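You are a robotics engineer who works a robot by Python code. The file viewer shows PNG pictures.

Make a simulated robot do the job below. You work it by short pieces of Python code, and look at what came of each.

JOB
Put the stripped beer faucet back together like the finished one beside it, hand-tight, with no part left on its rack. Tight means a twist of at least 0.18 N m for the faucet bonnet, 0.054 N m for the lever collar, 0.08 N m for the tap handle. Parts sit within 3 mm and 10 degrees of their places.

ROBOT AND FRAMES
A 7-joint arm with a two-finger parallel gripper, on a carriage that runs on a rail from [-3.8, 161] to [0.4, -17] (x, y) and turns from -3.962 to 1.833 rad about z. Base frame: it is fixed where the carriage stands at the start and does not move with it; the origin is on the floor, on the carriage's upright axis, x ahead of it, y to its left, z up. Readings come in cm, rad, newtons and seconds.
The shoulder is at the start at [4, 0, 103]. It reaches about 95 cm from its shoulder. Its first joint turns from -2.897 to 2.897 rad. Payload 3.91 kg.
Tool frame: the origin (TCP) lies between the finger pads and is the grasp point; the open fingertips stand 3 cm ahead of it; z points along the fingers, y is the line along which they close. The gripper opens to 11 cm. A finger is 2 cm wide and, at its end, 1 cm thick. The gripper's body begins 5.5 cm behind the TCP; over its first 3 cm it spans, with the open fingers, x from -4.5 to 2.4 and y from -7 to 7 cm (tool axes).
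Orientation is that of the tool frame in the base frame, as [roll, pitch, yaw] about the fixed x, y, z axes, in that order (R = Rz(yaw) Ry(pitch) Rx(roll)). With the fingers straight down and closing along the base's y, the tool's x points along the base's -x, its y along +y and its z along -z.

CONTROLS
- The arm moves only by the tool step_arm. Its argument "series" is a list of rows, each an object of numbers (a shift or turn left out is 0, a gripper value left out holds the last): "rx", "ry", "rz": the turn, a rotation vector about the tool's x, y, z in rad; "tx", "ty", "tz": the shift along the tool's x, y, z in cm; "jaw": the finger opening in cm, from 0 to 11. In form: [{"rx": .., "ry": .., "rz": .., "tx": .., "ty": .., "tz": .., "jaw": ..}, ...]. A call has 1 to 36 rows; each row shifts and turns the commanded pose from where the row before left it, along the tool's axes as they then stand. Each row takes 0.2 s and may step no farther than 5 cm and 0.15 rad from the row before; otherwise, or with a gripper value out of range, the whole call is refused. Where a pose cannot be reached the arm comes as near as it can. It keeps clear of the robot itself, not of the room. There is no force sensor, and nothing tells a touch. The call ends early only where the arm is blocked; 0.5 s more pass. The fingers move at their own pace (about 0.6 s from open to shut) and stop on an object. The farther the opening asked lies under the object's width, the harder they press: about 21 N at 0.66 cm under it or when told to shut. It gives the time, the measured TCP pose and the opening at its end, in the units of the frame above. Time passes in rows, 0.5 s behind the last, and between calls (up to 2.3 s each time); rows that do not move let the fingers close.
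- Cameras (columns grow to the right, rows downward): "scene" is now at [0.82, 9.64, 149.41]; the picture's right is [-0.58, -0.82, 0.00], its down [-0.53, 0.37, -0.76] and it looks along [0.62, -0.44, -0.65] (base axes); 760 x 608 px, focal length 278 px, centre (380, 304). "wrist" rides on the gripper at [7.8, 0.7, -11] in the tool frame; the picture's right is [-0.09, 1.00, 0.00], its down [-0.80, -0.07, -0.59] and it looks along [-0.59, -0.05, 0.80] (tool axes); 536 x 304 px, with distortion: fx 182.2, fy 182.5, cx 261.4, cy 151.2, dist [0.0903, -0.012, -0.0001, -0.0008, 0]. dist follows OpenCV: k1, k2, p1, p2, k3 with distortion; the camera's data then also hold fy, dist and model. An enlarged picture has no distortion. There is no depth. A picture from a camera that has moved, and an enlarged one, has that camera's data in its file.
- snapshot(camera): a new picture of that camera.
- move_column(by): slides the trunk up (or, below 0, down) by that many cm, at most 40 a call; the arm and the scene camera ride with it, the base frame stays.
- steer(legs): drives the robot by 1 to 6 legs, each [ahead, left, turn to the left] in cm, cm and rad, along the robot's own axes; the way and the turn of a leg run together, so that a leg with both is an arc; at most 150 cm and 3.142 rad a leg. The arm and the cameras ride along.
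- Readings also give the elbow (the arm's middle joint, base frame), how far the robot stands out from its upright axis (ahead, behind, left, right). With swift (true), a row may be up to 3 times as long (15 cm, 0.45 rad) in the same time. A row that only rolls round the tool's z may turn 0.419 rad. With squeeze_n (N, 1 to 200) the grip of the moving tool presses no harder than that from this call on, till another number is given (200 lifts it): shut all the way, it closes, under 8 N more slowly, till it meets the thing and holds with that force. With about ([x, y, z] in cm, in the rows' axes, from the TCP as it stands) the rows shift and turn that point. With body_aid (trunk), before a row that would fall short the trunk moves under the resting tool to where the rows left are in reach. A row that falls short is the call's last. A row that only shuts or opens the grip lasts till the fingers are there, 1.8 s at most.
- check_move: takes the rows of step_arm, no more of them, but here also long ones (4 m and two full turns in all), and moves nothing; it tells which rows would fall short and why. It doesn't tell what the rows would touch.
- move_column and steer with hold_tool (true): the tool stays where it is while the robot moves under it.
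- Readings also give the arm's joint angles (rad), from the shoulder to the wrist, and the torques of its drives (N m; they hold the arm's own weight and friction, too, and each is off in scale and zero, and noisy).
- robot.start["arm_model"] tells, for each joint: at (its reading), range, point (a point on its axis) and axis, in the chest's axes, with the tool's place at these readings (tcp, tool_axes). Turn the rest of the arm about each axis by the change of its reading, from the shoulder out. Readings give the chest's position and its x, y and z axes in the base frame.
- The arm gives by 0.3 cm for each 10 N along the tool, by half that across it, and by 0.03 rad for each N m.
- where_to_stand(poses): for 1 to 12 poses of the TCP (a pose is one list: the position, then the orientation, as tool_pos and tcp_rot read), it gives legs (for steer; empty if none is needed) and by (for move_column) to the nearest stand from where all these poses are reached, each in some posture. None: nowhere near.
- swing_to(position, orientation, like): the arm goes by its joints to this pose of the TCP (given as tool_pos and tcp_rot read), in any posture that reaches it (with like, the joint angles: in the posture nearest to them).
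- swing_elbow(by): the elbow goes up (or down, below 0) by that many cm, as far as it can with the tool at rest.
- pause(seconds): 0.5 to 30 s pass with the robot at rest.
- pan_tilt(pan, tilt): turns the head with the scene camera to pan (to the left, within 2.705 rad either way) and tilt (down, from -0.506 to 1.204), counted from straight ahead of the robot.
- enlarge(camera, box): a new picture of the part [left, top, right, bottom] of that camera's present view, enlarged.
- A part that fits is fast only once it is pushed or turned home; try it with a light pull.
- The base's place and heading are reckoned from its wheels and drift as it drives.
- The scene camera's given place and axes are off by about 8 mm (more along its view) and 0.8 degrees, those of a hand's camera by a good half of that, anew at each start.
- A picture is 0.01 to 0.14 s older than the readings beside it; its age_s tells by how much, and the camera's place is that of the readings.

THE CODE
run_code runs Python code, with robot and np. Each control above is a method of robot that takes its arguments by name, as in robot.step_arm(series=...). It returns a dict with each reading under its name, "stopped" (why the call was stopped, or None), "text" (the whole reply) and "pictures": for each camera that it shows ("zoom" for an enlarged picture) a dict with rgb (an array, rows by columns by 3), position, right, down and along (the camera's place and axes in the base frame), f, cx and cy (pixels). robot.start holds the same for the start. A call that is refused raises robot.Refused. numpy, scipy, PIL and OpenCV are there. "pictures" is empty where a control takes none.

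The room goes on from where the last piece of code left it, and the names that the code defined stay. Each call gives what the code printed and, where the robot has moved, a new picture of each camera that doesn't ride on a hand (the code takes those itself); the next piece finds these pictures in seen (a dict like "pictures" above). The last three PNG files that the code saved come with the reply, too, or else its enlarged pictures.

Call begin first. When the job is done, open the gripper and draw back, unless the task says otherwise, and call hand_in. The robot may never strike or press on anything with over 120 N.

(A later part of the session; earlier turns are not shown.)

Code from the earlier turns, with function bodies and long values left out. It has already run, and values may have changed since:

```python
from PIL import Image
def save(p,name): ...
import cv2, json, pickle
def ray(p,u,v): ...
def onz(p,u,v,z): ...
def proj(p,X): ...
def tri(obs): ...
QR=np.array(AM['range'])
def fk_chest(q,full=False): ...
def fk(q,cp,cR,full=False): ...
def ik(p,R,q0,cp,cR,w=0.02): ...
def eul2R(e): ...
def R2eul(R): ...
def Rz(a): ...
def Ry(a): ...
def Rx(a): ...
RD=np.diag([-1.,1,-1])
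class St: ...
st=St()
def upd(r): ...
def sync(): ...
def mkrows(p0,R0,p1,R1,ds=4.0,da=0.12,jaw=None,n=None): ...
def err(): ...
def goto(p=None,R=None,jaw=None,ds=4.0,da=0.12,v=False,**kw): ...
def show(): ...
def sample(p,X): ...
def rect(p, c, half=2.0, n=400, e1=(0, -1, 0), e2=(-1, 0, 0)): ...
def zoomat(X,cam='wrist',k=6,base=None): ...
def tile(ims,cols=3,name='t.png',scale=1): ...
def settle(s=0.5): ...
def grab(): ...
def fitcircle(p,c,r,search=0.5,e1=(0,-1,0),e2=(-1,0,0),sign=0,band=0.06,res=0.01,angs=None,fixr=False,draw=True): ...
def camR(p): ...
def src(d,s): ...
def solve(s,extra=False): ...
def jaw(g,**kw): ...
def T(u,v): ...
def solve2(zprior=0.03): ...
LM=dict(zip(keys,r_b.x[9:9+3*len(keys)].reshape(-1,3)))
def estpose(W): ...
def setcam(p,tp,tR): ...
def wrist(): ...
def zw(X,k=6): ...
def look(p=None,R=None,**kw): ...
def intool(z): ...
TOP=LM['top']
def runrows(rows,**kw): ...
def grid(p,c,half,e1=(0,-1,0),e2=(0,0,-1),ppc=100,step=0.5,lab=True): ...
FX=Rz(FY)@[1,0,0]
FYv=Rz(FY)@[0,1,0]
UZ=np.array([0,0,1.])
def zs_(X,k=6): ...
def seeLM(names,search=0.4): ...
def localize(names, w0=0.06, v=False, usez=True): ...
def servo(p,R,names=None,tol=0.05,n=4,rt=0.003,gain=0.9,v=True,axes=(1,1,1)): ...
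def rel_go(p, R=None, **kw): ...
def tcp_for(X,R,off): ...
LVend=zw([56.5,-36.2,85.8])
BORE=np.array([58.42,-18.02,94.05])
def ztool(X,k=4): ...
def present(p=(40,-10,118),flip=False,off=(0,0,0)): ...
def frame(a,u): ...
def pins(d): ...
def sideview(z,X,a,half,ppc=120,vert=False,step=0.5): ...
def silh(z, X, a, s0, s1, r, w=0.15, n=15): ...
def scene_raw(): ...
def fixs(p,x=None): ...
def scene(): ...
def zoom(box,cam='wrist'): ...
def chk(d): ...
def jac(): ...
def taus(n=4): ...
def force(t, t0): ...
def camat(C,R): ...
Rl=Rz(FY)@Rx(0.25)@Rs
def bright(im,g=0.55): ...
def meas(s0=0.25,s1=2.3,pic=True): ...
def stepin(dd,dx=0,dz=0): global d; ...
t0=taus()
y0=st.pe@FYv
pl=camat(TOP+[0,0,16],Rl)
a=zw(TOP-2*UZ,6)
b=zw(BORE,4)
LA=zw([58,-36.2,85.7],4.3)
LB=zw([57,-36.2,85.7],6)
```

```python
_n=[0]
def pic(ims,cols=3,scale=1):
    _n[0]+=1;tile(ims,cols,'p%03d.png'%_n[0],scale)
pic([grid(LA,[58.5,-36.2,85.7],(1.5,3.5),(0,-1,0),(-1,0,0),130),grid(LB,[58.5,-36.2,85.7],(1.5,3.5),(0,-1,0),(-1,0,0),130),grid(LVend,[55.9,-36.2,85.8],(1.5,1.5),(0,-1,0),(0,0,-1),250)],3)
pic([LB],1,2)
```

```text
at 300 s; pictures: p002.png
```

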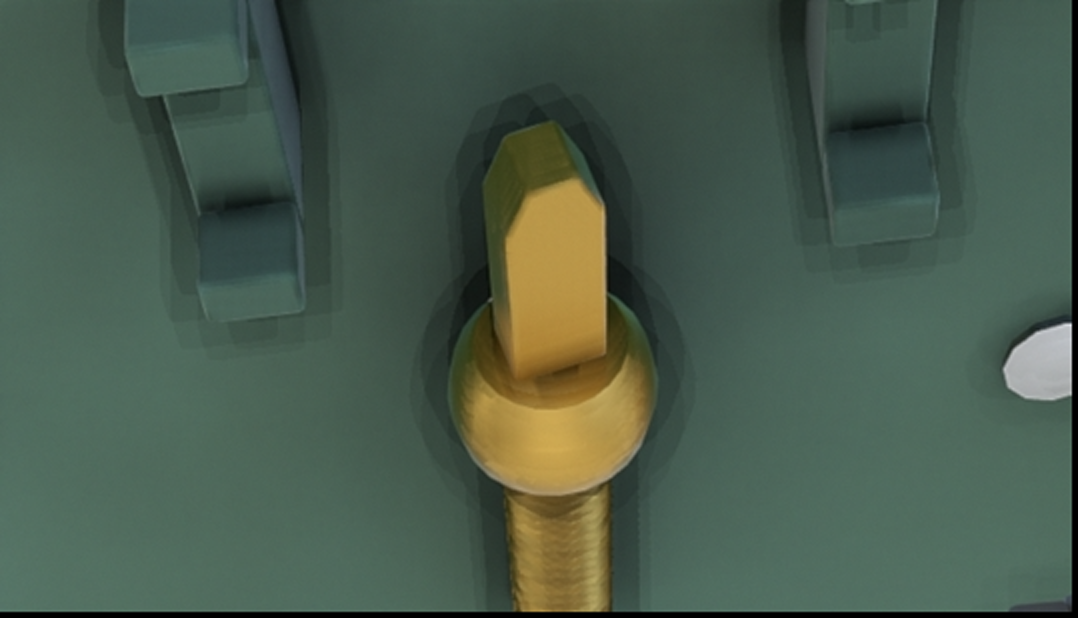

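```python
def pic(ims,cols=3,scale=1):
    ims=[np.asarray(i['rgb']) if isinstance(i,dict) else i for i in ims];rows=[]
    for k in range(0,len(ims),cols):
        r_=ims[k:k+cols];h=max(i.shape[0] for i in r_)
        rows.append(np.concatenate([np.pad(i,((0,h-i.shape[0]+3),(0,3),(0,0))) for i in r_],1))
    w=max(r_.shape[1] for r_ in rows);o=np.concatenate([np.pad(r_,((0,0),(0,w-r_.shape[1]),(0,0))) for r_ in rows],0)
    scale=min(scale,1900/max(o.shape[:2]))
    if scale!=1:o=cv2.resize(o,None,fx=scale,fy=scale,interpolation=cv2.INTER_CUBIC)
    _n[0]+=1;Image.fromarray(o).save('p%03d.png'%_n[0])
pic([grid(LA,[58.5,-36.2,85.7],(1.5,3.5),(0,-1,0),(-1,0,0),130),grid(LB,[58.5,-36.2,85.7],(1.5,3.5),(0,-1,0),(-1,0,0),130),grid(LVend,[55.9,-36.2,85.8],(1.5,1.5),(0,-1,0),(0,0,-1),250)],3)
```

```text
at 300 s; pictures: p003.png
```

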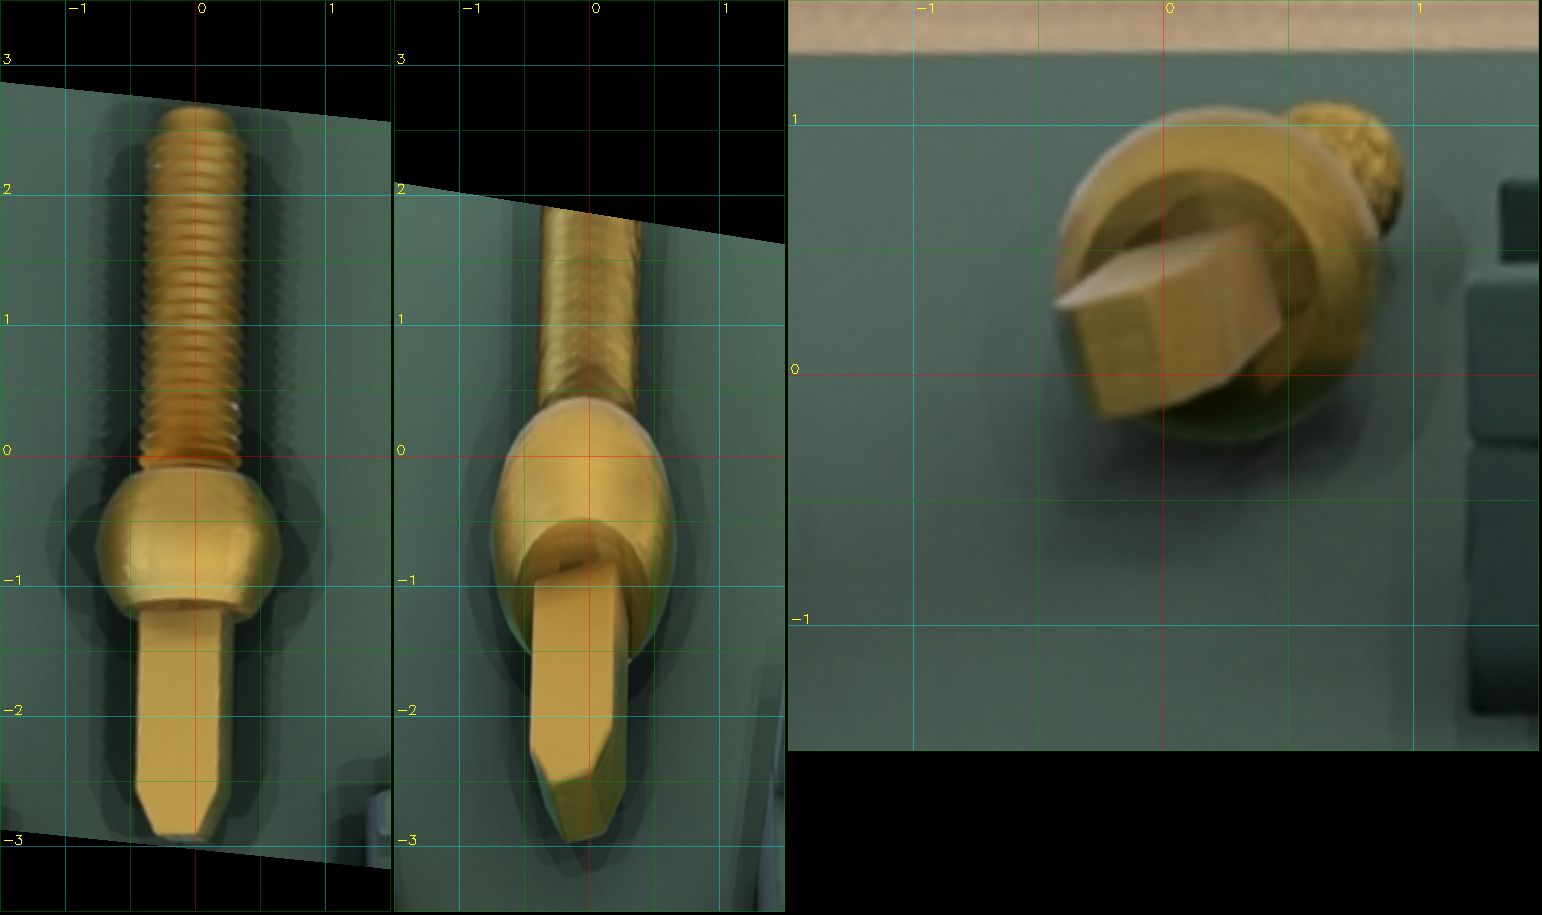

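```python
goto([55,-33,101],Ry(-0.2)@RD)
# lever as it lies: up axis (tongue->stud), wide direction
Lu=np.array([1,-0.018,-0.08]);Lu/=np.linalg.norm(Lu)
Lw=np.array([0,np.cos(0.227),-np.sin(0.227)])
Ltip=np.array([55.58,-36.10,85.95])
Rg=Rz(np.pi-0.018)@Ry(-np.radians(11))@RD;print(Rg)
Xg=Ltip+4.55*Lu;pg=tcp_for(Xg,Rg,[0,0,2.68]);print(Xg,pg,[ (pg+Rg@[s,0,3]) for s in (-1,1)])
uT=Rg.T@Lu;wT=Rg.T@Lw;tipL=Rg.T@(Ltip-pg);print(uT,wT,tipL)
Ri=frame(UZ,-FYv)@frame(uT,-wT).T
if Ri[0,2]<0:Ri=frame(UZ,FYv)@frame(uT,-wT).T
print(Ri);pi_=tcp_for(TOP,Ri,tipL);print(pi_)
rng=np.random.default_rng(0)
def postures(p,R,cp=None,n=40):
    cp=st.cp if cp is None else cp;o=[]
    for i in range(n):
        q,e=ik(p,R,rng.uniform(QR[:,0],QR[:,1])*[0.6,0.7,0.8,1,1,1,1],cp,st.cR)
        if e<0.02:
            js=fk(q,cp,st.cR,True)[2];m=np.minimum(q-QR[:,0],QR[:,1]-q).min();o.append((m,q,js[3]))
    o.sort(key=lambda x:-x[0]);return o
for nm,(p,R) in dict(g=(pg,Rg),i=(pi_,Ri)).items():
    print(nm)
    for m,q,el in [x for x in postures(p,R,n=80) if x[2][2]>103][:14]:print(round(m,2),q,el)
```

```text
[[ 0.981 -0.018 -0.191]
 [-0.018 -1.     0.003]
 [-0.191  0.    -0.982]]
[ 60.115 -36.182  85.587] [ 60.626 -36.191  88.218] [array([ 59.072, -36.163,  85.464]), array([ 61.035, -36.198,  85.082])]
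[ 0.994 -0.    -0.112] [ 0.026 -0.974  0.224] [-4.521  0.     3.189]
[[ 0.108  0.248  0.963]
 [ 0.028 -0.969  0.247]
 [ 0.994 -0.    -0.112]]
[ 55.765 -15.28  101.242]
g
0.67 [ 0.826  1.193  0.981  1.316  2.184 -1.337  0.247] [ 31.076 -41.355 121.157]
0.67 [-0.248  1.254 -1.089  1.316  0.962  1.34   2.293] [ 40.809 -11.218 119.286]
0.66 [-0.241  1.24  -1.066  1.316 -2.202 -1.327 -0.839] [ 40.728 -11.486 119.71 ]
0.63 [ 0.806  1.166  0.929  1.316  2.233 -1.309  0.226] [ 31.304 -40.682 121.975]
0.61 [-0.275  1.307 -1.177  1.316  1.046  1.392  2.259] [ 41.087 -10.294 117.6  ]
0.61 [-0.165  1.138 -0.871  1.316  0.751  1.229  2.393] [ 39.959 -13.985 122.818]
0.61 [ 0.796  1.154  0.904  1.316  2.255 -1.297  0.215] [ 31.414 -40.357 122.339]
0.59 [ 0.788  1.145  0.885  1.316  2.273 -1.287  0.207] [ 31.5   -40.104 122.61 ]
0.51 [ 0.749  1.106  0.798  1.316  2.353 -1.247  0.168] [ 31.905 -38.899 123.769]
0.46 [-0.033  1.032 -0.595  1.316  0.488  1.133  2.539] [ 38.706 -17.976 125.9  ]
0.46 [-0.321  1.465 -1.408  1.316  1.269  1.551  2.189] [ 41.571  -8.598 112.49 ]
0.42 [-0.142  1.115 -0.82   1.316 -2.44  -1.208 -0.723] [ 39.734 -14.707 123.511]
0.42 [-0.14   1.112 -0.813  1.316 -2.446 -1.205 -0.72 ] [ 39.706 -14.796 123.592]
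0.41 [ 0.699  1.065  0.693  1.316  2.449 -1.204  0.118] [ 32.411 -37.382 124.97 ]
i
0.12 [ 1.251  1.498  1.35   2.449 -0.129 -0.938  1.733] [ 19.695 -51.748 111.04 ]
0.12 [ 1.218  1.372  1.289  2.449 -0.185 -0.959  1.898] [ 20.602 -50.783 115.571]
0.12 [ 1.206  1.332  1.269  2.449 -0.202 -0.968  1.949] [ 20.901 -50.338 116.985]
0.12 [ 1.176  1.246  1.222  2.449 -0.236 -0.988  2.061] [ 21.564 -49.146 119.987]
0.12 [ 0.808  0.76   0.763  2.449 -0.368 -1.174  2.709] [ 25.697 -35.465 134.75 ]
0.12 [ 0.726  0.713  0.672  2.449 -0.375 -1.201  2.785] [ 26.161 -33.15  135.916]
0.12 [-0.839  1.004 -1.053  2.449 -0.199 -1.589 -2.328] [ 29.074   5.477 127.938]
0.12 [-0.595  0.761 -0.764  2.449 -0.288 -1.511 -2.638] [ 29.295  -3.292 134.75 ]
0.12 [-0.487  0.699 -0.643  2.449 -0.311 -1.482 -2.733] [ 29.21   -6.397 136.237]
0.12 [-0.292  0.628 -0.429  2.449 -0.338 -1.435 -2.872] [ 28.954 -11.208 137.84 ]
0.1 [ 0.424  0.609  0.341  2.449  2.762  1.283 -0.139] [ 27.379 -25.919 138.236]
0.1 [ 0.666  0.684  0.605  2.449  2.764  1.22  -0.306] [ 26.459 -31.554 136.59 ]
0.1 [ 0.313  0.591  0.222  2.449  2.764  1.308 -0.073] [ 27.704 -23.599 138.609]
0.1 [ 0.248  0.584  0.151  2.449  2.766  1.322 -0.036] [ 27.877 -22.271 138.748]
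at 301 s; pictures: scene
```

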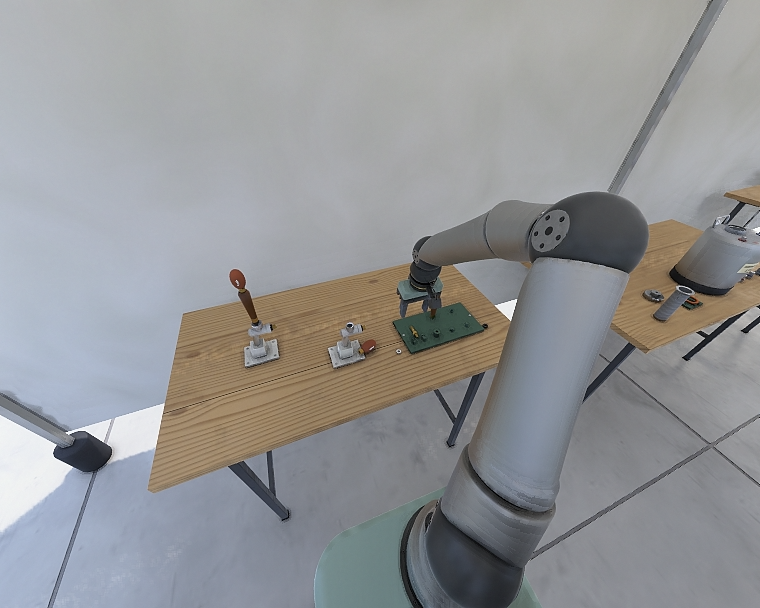

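```python
goto([52,-30,114],RD)
pw=np.array([54,-32,112.]);q1,e=ik(pw,Rg,np.array([0.826,1.0,0.981,1.316,2.184,-1.337,0.247]),st.cp,st.cR);print(q1,e)
def swing(p,R,like):
    r=upd(robot.swing_to(position=[float(x) for x in p],orientation=[float(x) for x in R2eul(R)],like=[float(x) for x in like]))
    if r['stopped']:print('STOP',r['stopped'])
    settle();sync();print(st.p-p,st.q,r['elbow']);return r
swing(pw,Rg,q1)
goto(pg-9*Rg[:,2]+[0,1,0],Rg,jaw=2.6);look();rel_go(pg-3*Rg[:,2],Rg,ds=1.5);servo(pg-3*Rg[:,2],Rg,['rs1'],tol=0.06,n=2,rt=0.006);show()
a=zw([58.5,-36.2,85.7],4.3);pic([grid(a,[58.5,-36.2,85.6],(2.5,3.5),(0,-1,0),(-1,0,0),110),st.W],2)
```

```text
[ 0.984  0.76   1.186  1.461  2.48  -1.578  0.237] 8.639636788367843e-06
[-0.01 -0.03 -0.08] [ 0.969  0.737  1.145  1.459  2.506 -1.564  0.213] [22.24, -37.08, 136.13]
servo 2 at [ 61.129 -36.252  91.076] err [-0.07  -0.051 -0.086] [ 1.143 -2.088 -0.58 ]
p [ 61.15 -36.15  91.01] e [0.015 0.139 0.068] [ 0.002 -0.005  0.001] gap 2.61 q [ 0.798  1.129  0.932  1.285  2.272 -1.349  0.199] tau [  0.32 -24.58   6.82  -4.11   0.01  -0.17  -0.02]
at 312 s; pictures: scene, p004.png
```

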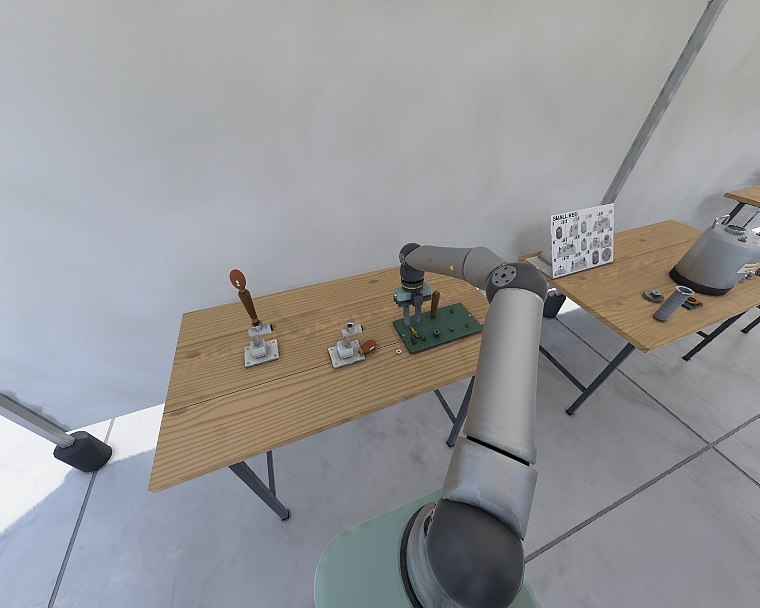

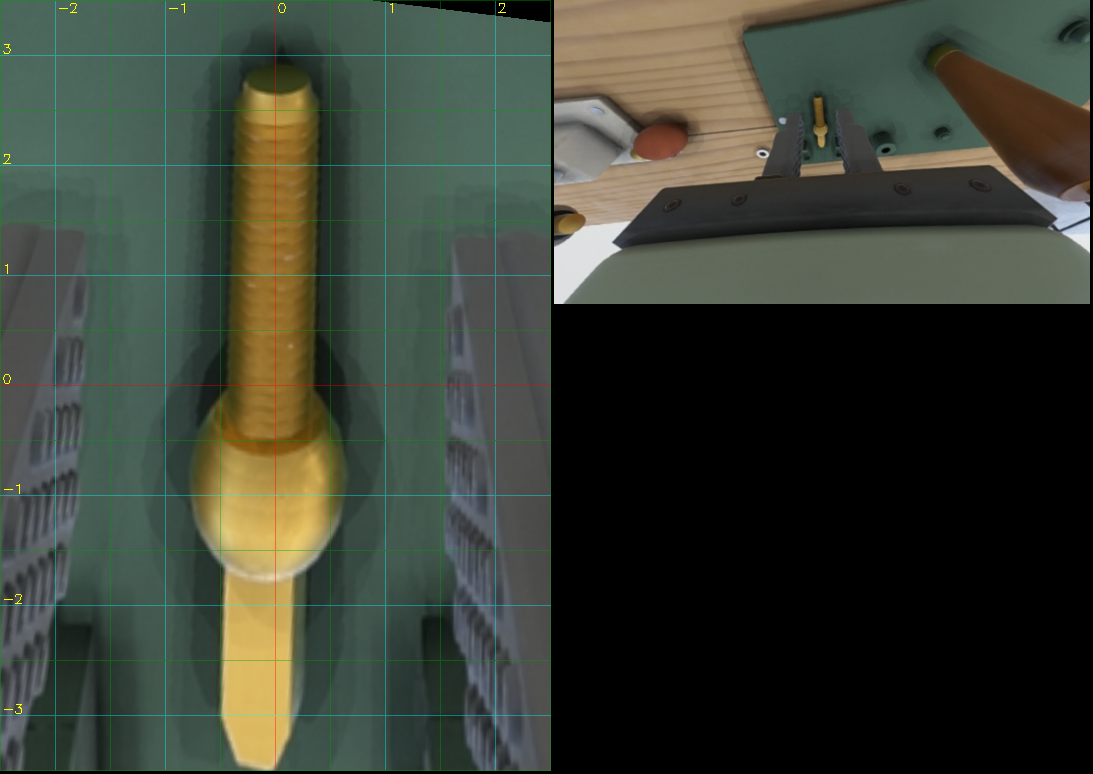

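```python
rel_go(pg-0.5*Rg[:,2],Rg,ds=0.8,jaw=1.8);t0=taus(2);wrist();localize(['rs1']);rel_go(pg+[0,0,0.03],Rg,ds=0.25);servo(pg+[0,0,0.03],Rg,['rs1'],tol=0.04,n=3,rt=0.01);print(force(taus(2),t0))
a=ztool([-1.3,0,2.8],4)
print(jaw(0,squeeze_n=20));look();localize(['rs1']);pgr,Rgr=st.pe.copy(),st.Re.copy();b=ztool([-1.3,0,2.8],4)
goto(st.pc+[0,0,3],ds=0.6);look();c=ztool([-1.3,0,2.8],4);show()
pic([a,b,c],3,1.2)
```

```text
servo 0 at [ 60.633 -36.191  88.269] err [ 0.007 -0.     0.021] [4.719 6.495 0.726]
[-0.072  0.018 -0.15 ]
0.63
p [ 60.66 -36.36  91.15] e [-0.057 -0.09   0.063] [ 0.     0.004 -0.   ] gap 0.63 q [ 0.805  1.122  0.93   1.3    2.279 -1.349  0.199] tau [  0.13 -24.52   6.81  -4.1   -0.01  -0.15   0.06]
at 320 s; pictures: scene, p005.png
```

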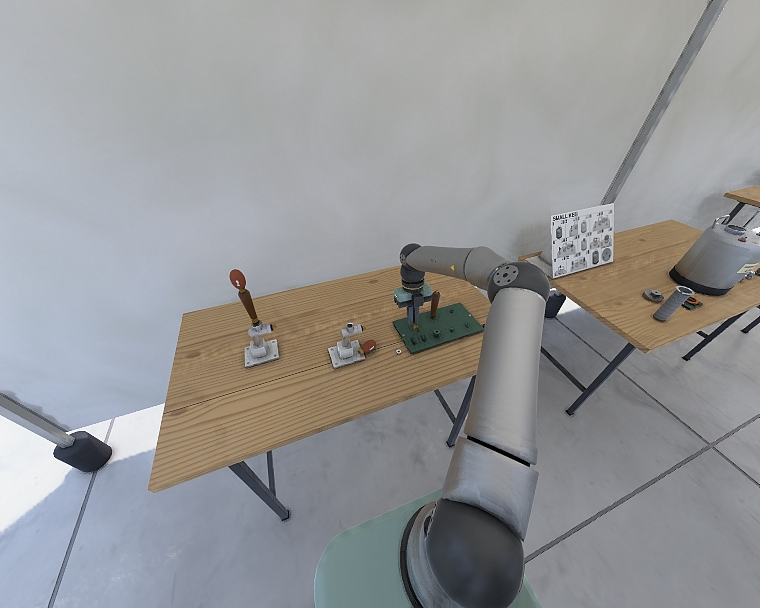

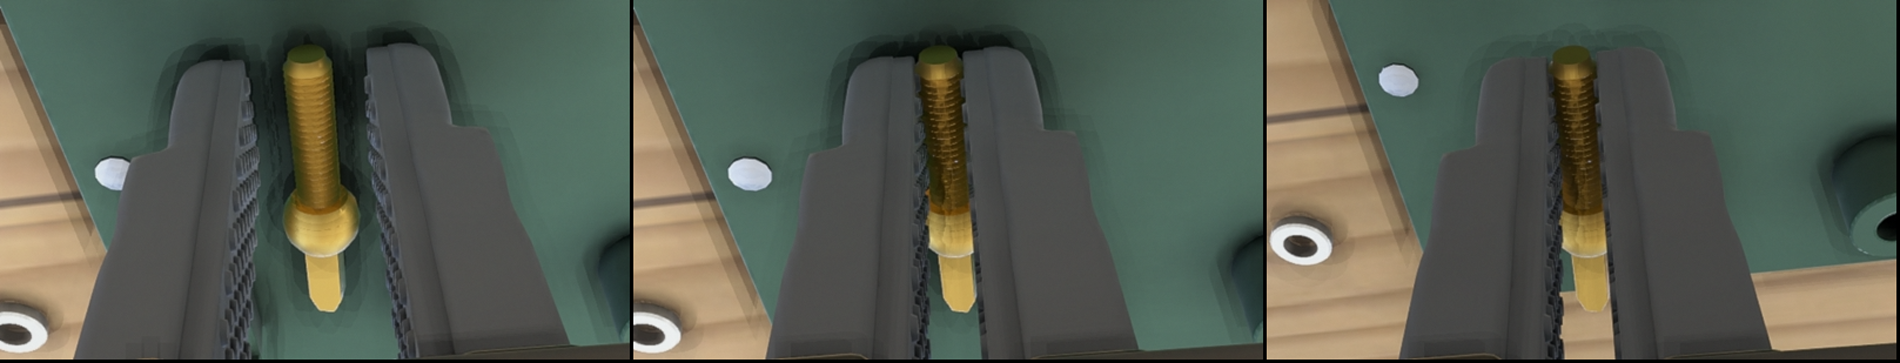

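```python
goto([58,-33,104],Rg,ds=3)
p,R=present(p=(40,-12,118),off=(-2,0,2.8))
goto([52,-26,112],Rz(0.5)@Rg)
print(robot.check_move(series=mkrows(st.pc,st.Rc,p,R))['text'])
look(p,R);show();c=ztool([-1.5,0,2.8],4);scene()
a=zs_(st.pe+st.Re@[-2,0,2.8]);HS2=a
pic([grid(intool(c),[-2,0,2.9],(4.0,1.2),(-1,0,0),(0,-1,0),160),grid(a,st.pe+st.Re@[-2,0,2.5],(4,2.5),-st.Re[:,0],st.Re[:,2],160)],1)
```

```text
every row is in reach
p [ 42.49 -10.36 120.15] e [0.186 0.077 0.127] [-0.004 -0.002 -0.003] gap 0.63 q [ 0.794  0.963  1.621  1.552  2.864 -2.    -0.403] tau [  0.13 -17.57   7.98  -3.84   0.68  -0.19  -0.03]
at 326 s; pictures: scene, p006.png
```

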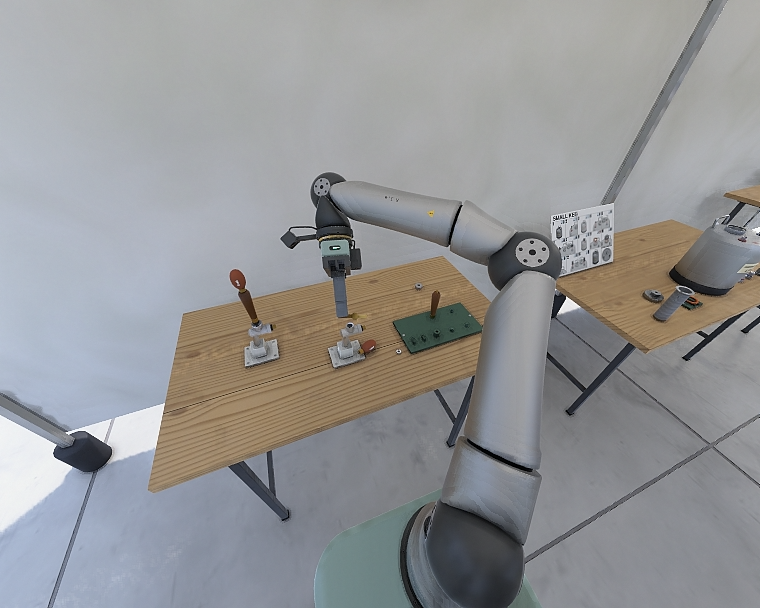

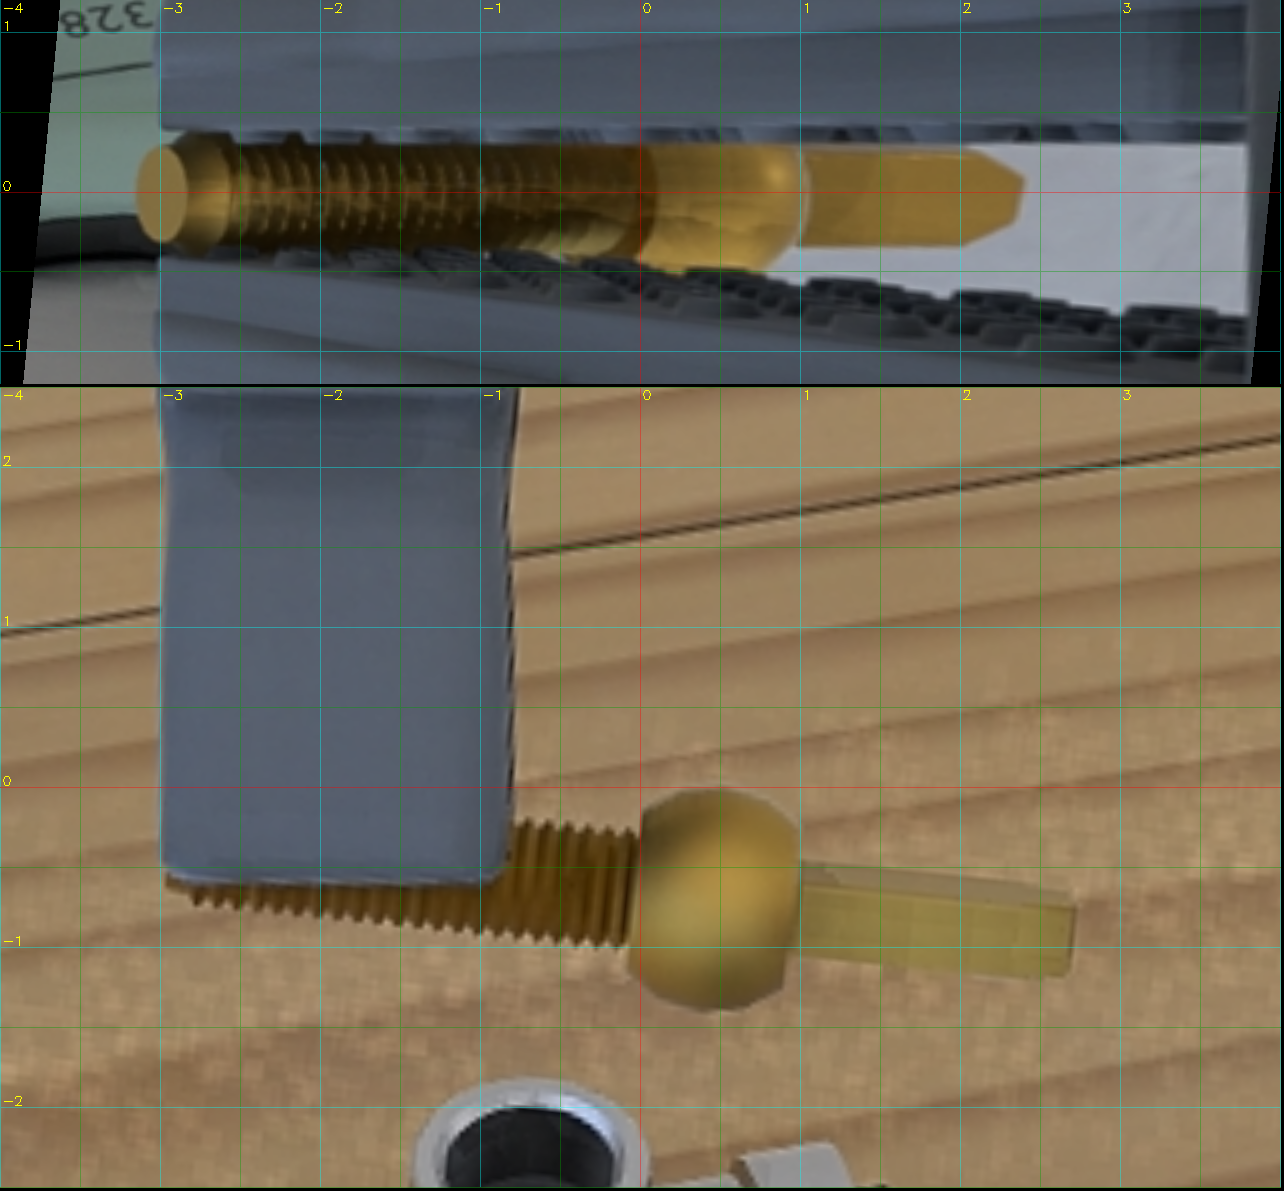

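```python
uT=np.array([1,0,-0.105]);uT/=np.linalg.norm(uT);tipL=np.array([-4.53,0,3.27])
Ri=frame(UZ,FYv)@frame(uT,-wT).T
if Ri[0,2]<0:Ri=frame(UZ,-FYv)@frame(uT,-wT).T
def plev(h):return tcp_for(TOP+[0,0,h],Ri,tipL)
print(Ri,plev(0))
pw=plev(10)+[2,0,0];q1,e=ik(pw,Ri,np.array([1.176,1.1,1.222,2.449,-0.236,-0.988,2.061]),st.cp,st.cR);print(q1,e)
swing(pw,Ri,q1)
print(robot.check_move(series=mkrows(st.pc,st.Rc,plev(-3),Ri))['text'])
goto(plev(3),Ri,ds=2);look();rel_go(plev(0.6),Ri,ds=1);servo(plev(0.6),Ri,tol=0.06,n=2,rt=0.006);show();scene()
pic([zw(TOP,4),st.W,zs_(TOP)],2,1.3)
for k in LM:print(k,proj(st.W,LM[k]))
```

```text
[[ 0.101  0.248  0.963]
 [ 0.026 -0.969  0.247]
 [ 0.995  0.    -0.104]] [ 55.653 -15.309 101.239]
[ 1.243  0.986  1.434  2.399 -0.013 -0.831  2.168] 1.4348684682093206e-05
[ 0.007  0.169 -0.069] [ 1.248  1.011  1.454  2.398  0.017 -0.827  2.126] [18.06, -46.5, 128.94]
every row is in reach
servo 2 at [ 55.605 -15.317 101.807] err [-0.048 -0.009 -0.032] [ 4.824 -4.495 -1.811]
p [ 55.52 -15.28 101.78] e [-0.051 -0.121 -0.011] [ 0.002 -0.01   0.002] gap 0.63 q [ 1.183  1.239  1.232  2.456 -0.239 -0.993  2.07 ] tau [ -0.17 -15.2    8.43  -0.26  -0.97  -0.5   -0.01]
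washer [[408.773 303.869]]
rs1 [[438.117 252.928]]
scrFL [[227.902 237.99 ]]
scrBL [[241.19  198.698]]
scrBR [[292.042 206.075]]
top [[269.799 166.455]]
rs2 [[706.306 280.406]]
at 336 s; pictures: scene, p007.png
```

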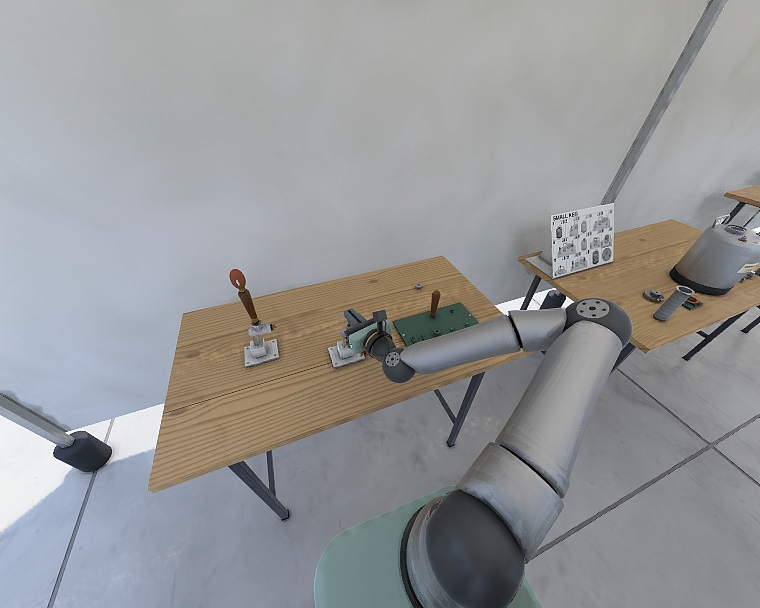

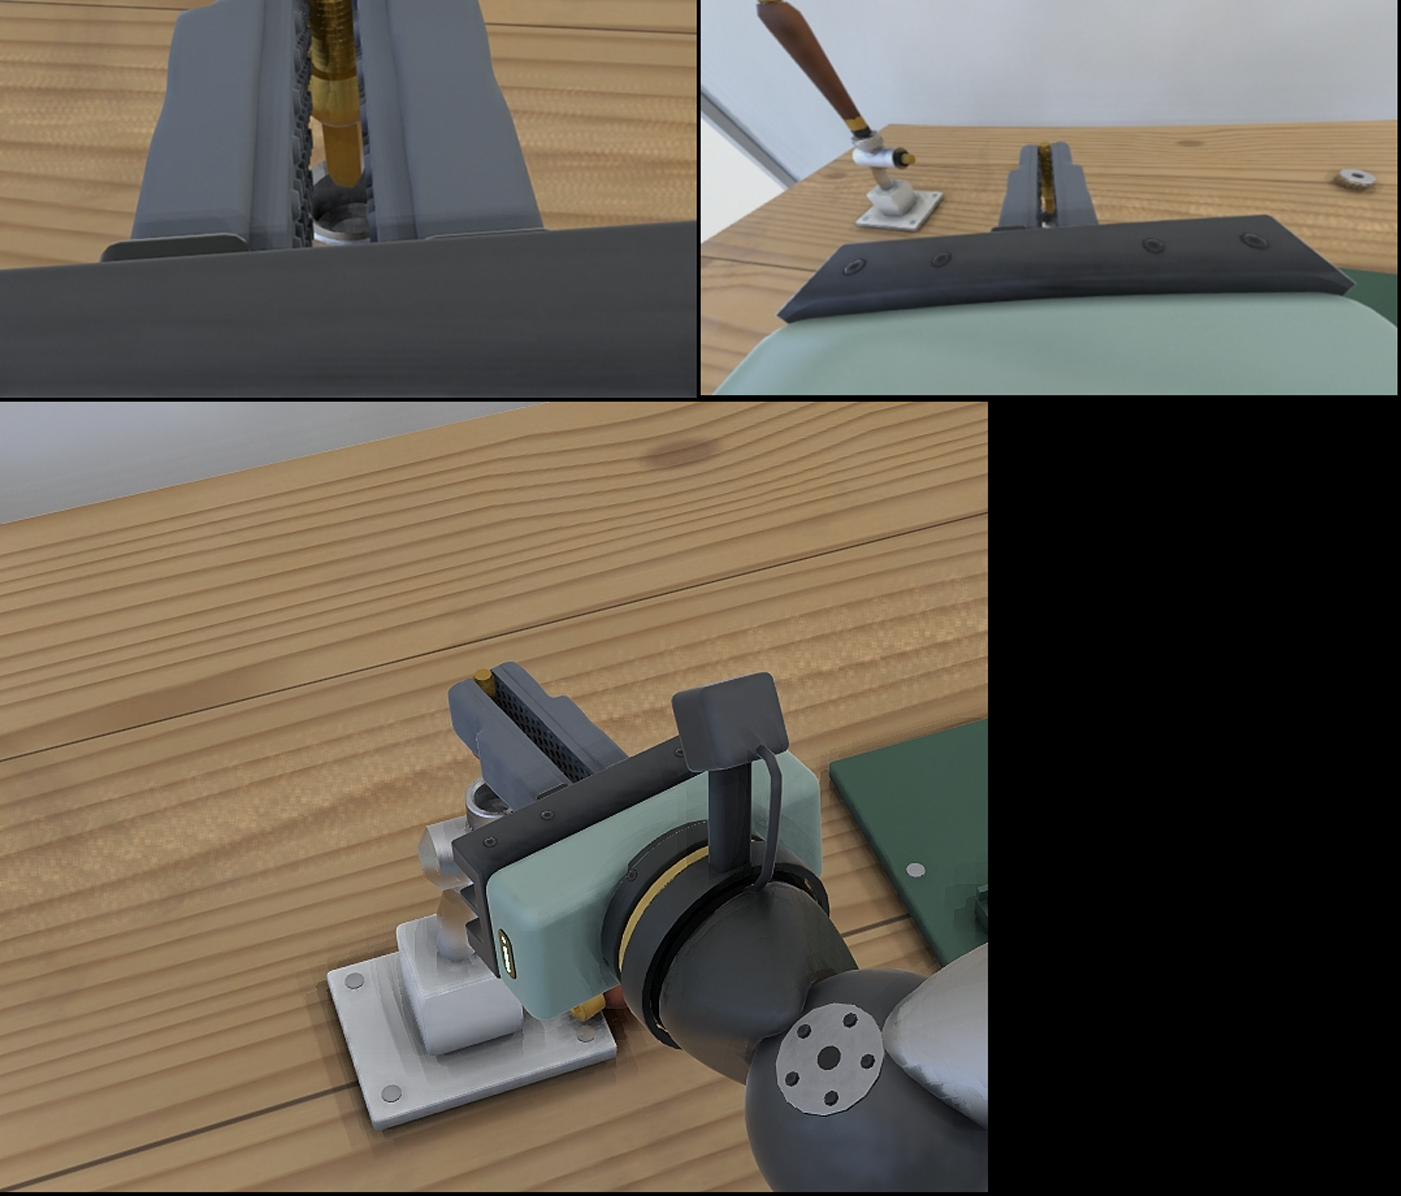

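```python
def overlay(z,curves,sc=2,col=(255,0,0),crop=None):
    im=cv2.resize(np.asarray(z['rgb']).astype(np.uint8),None,fx=sc,fy=sc,interpolation=cv2.INTER_CUBIC)
    for c in curves:
        for u,v in (proj(z,c)+0.5)*sc-0.5:cv2.circle(im,(int(round(u*16)),int(round(v*16))),16,col,-1,cv2.LINE_AA,4)
    return im
def circ(c,r,e1=FX,e2=FYv,n=48):
    t=np.linspace(0,2*np.pi,n,endpoint=False)[:,None];return np.array(c)+r*np.cos(t)*e1+r*np.sin(t)*e2
NT=TOP+[0,0,0.05]
z=zw(TOP,6);s=zs_(TOP+[0,0,2])
tipW=st.pe+st.Re@tipL;topW=st.pe+st.Re@(tipL+5.65*uT);print(tipW-TOP,topW-TOP)
pic([grid(z,NT,(1.5,1.5),-FYv,-FX,250),overlay(z,[circ(NT,0.92),circ(NT,1.1),tipW[None]],2)],2)
pic([overlay(s,[circ(NT,0.92,n=24),circ(topW,0.28,n=8)],3)[500:1300,700:1600]],1)
```

```text
[-0.025  0.01   0.584] [-0.051 -0.017  6.234]
at 336 s; pictures: p008.png, p009.png
```

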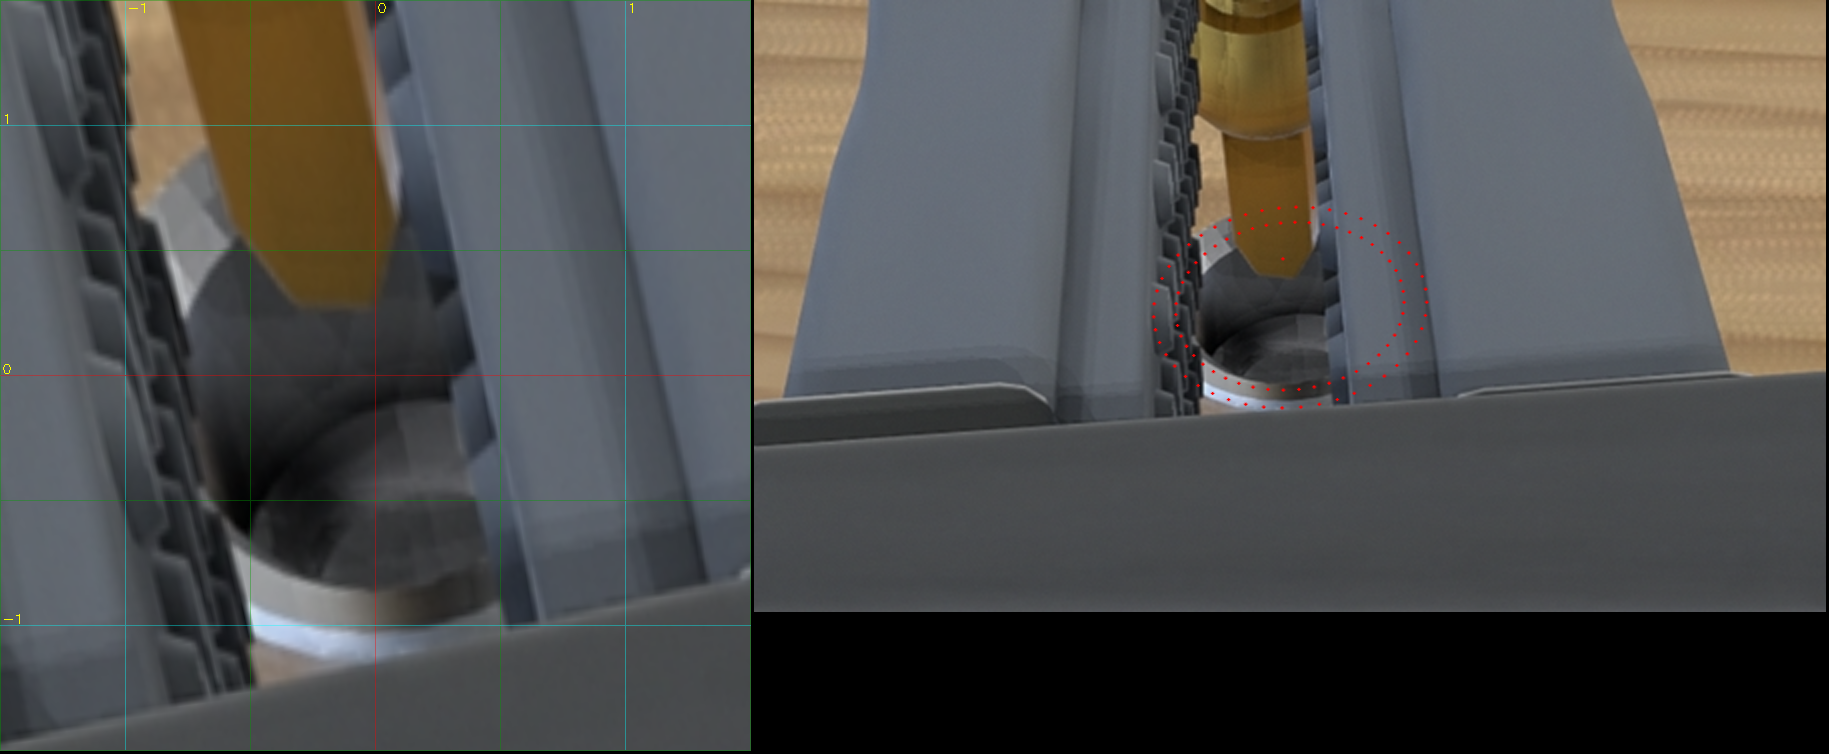

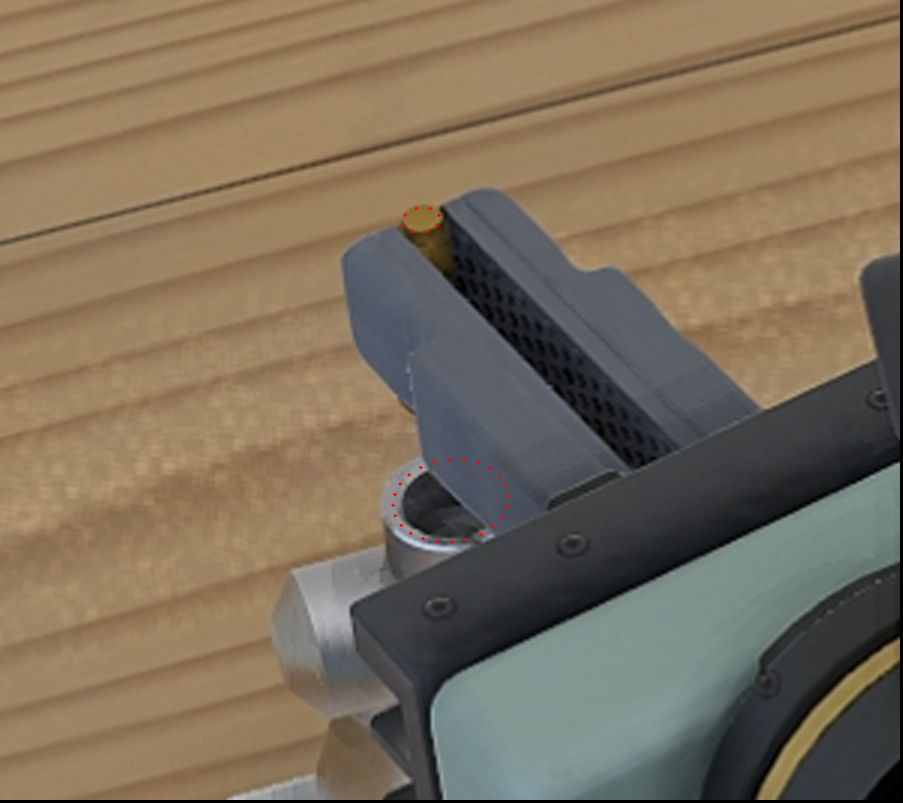

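```python
goto(st.pc+[0,0,-1.1],ds=0.4);t0=taus(3);wrist();print(st.pe+st.Re@tipL-TOP)
def down(dz,dx=0,dy=0,n=2,pt=None):
    goto(st.pc+[dx,dy,-dz],ds=0.15);t=taus(n);wrist();f=force(t,t0);print((st.pe+st.Re@(tipL if pt is None else pt)-TOP),f);return f
for i in range(8):
    f=down(0.3)
    if np.linalg.norm(f)>4:break
z=zw(TOP+[0,0,0.5],5);pic([z],1,2)
```

```text
[ 0.004 -0.055 -0.43 ]
[ 0.076  0.011 -0.797] [-0.003 -0.07  -0.198]
[-0.007 -0.067 -1.093] [-0.682 -0.096  0.165]
[ 0.067 -0.179 -1.405] [ 0.292  0.108 -0.14 ]
[ 0.056 -0.177 -1.624] [-0.459 -0.22   0.006]
[-0.008  0.017 -2.039] [-1.273 -0.33   0.077]
[-0.029  0.046 -2.271] [-1.672 -0.455  0.19 ]
[ 0.041  0.016 -2.663] [-1.333 -0.384  0.377]
[ 0.022  0.025 -2.721] [-0.267  0.701 -6.896]
at 352 s; pictures: scene, p010.png
```

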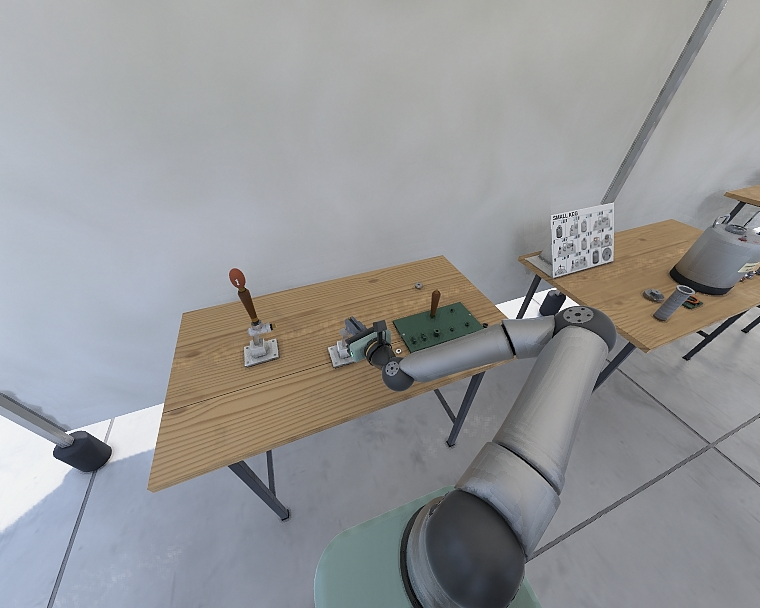

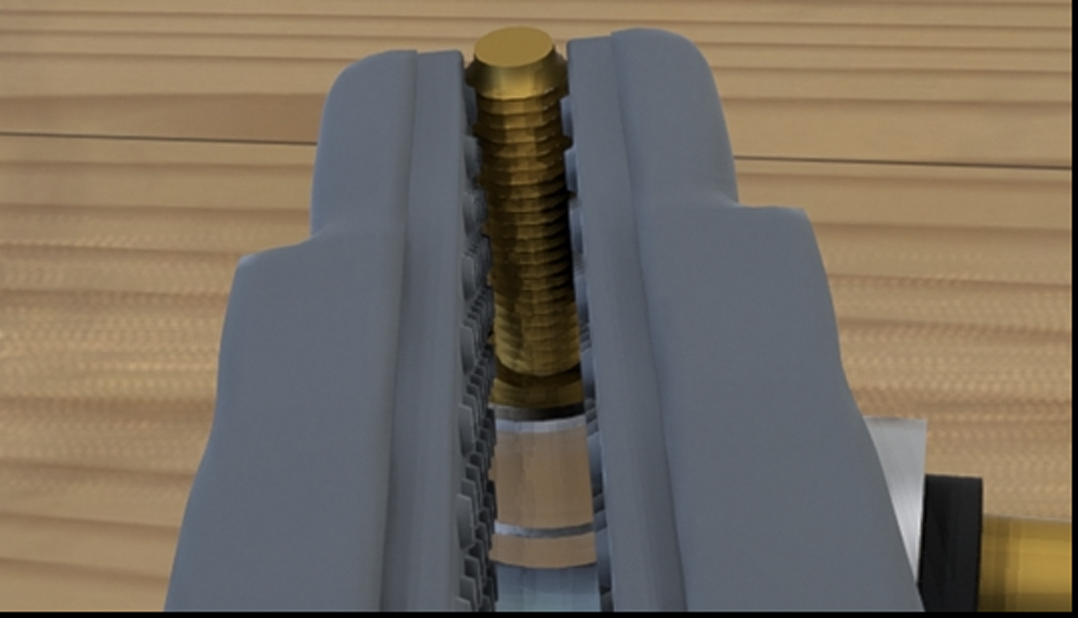

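```python
down(0.15);down(-0.33)
jaw(1.1,squeeze_n=8);jaw(3.5)
goto(st.pc-3.5*st.Rc[:,2]+[0,0,0.5],ds=0.8) if False else goto(st.pc+[0,0,4.5],ds=0.8)
look();z=zw(TOP+[0,0,1],4);scene()
goto(st.pc+[1,0,6],ds=2,jaw=9);look(None,Ry(0.3)@st.Rc);z2=zw(TOP+[0,0,1],5)
pic([z,z2],2,1.7)
```

```text
[ 0.017  0.043 -2.717] [ 1.169  1.589 -8.537]
[ 0.033 -0.06  -2.733] [-1.8   -0.642  0.785]
at 362 s; pictures: scene, p011.png
```

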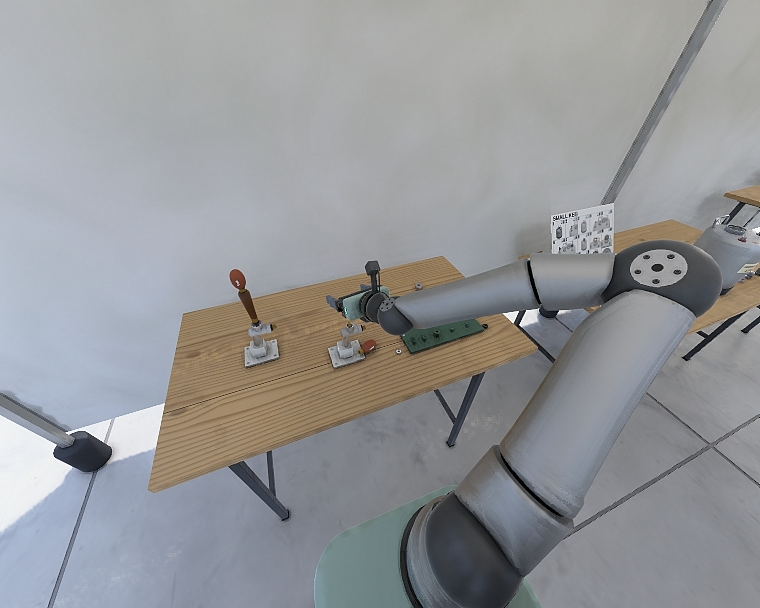

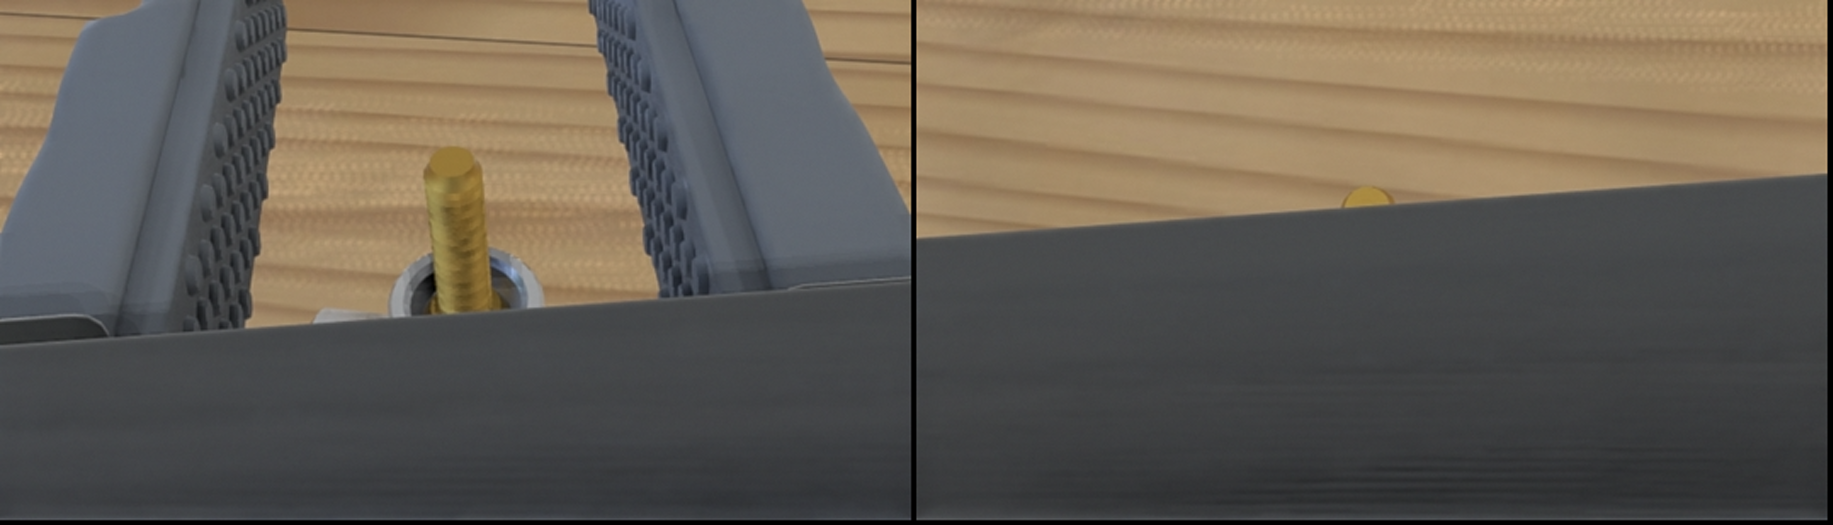

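```python
goto(st.pc+[-2,-3,5],ds=3)
pw=np.array([55,-20,114.]);q1,e=ik(pw,RD,np.array([0.9,0.6,1.0,1.6,-0.5,1.3,0.2]),st.cp,st.cR);print(q1,e)
swing(pw,RD,q1)
SV=[]
look([55,-14.6,104],Ry(-0.35)@RD);localize(['scrFL','washer','rs1'],v=True);SV.append(zw(TOP+[0,0,1.3],5))
look([58.4,-12,104],Rz(-1.55)@Ry(-0.25)@RD);localize(['scrFL','scrBL','washer'],v=True);SV.append(zw(TOP+[0,0,1.3],5))
ob=[];ims=[]
for z in SV:
    C,r,inl,im=fitcircle(z,TOP+[0,0,2.93],0.28,0.3,band=0.05);print(C-TOP,r,inl);ob.append((z,*proj(z,C)[0]));ims.append(cv2.resize(im,(306,306)))
print(tri(ob)[0]-TOP,tri(ob)[1])
pic(SV+ims,2,1.7)
```

```text
[ 0.814  0.511  1.057  1.615 -0.46   1.288  0.314] 3.2402333822552573e-06
[0.02 0.05 0.08] [ 0.834  0.538  1.096  1.609 -0.489  1.302  0.332] [21.05, -30.02, 140.86]
loc [-0.026  0.039  0.065] [-0.12  -0.075  0.413] [('scrFL', np.float64(0.77)), ('washer', np.float64(1.0)), ('rs1', np.float64(1.0))] [ 0.3 -0.2  0.1 -0.1 -0.2  0.4]
loc [0.095 0.337 0.304] [-0.843 -0.11  -1.474] [('scrFL', np.float64(0.62)), ('washer', np.float64(1.0))] [ 1.2 -2.6 -1.   2.6]
[-0.096 -0.02   2.93 ] 0.29290500907808636 0.85
[0.083 0.146 2.93 ] 0.30218533146766907 0.975
[ 0.085 -0.018  2.76 ] [0.008, 0.008]
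at 371 s; pictures: scene, p012.png
```

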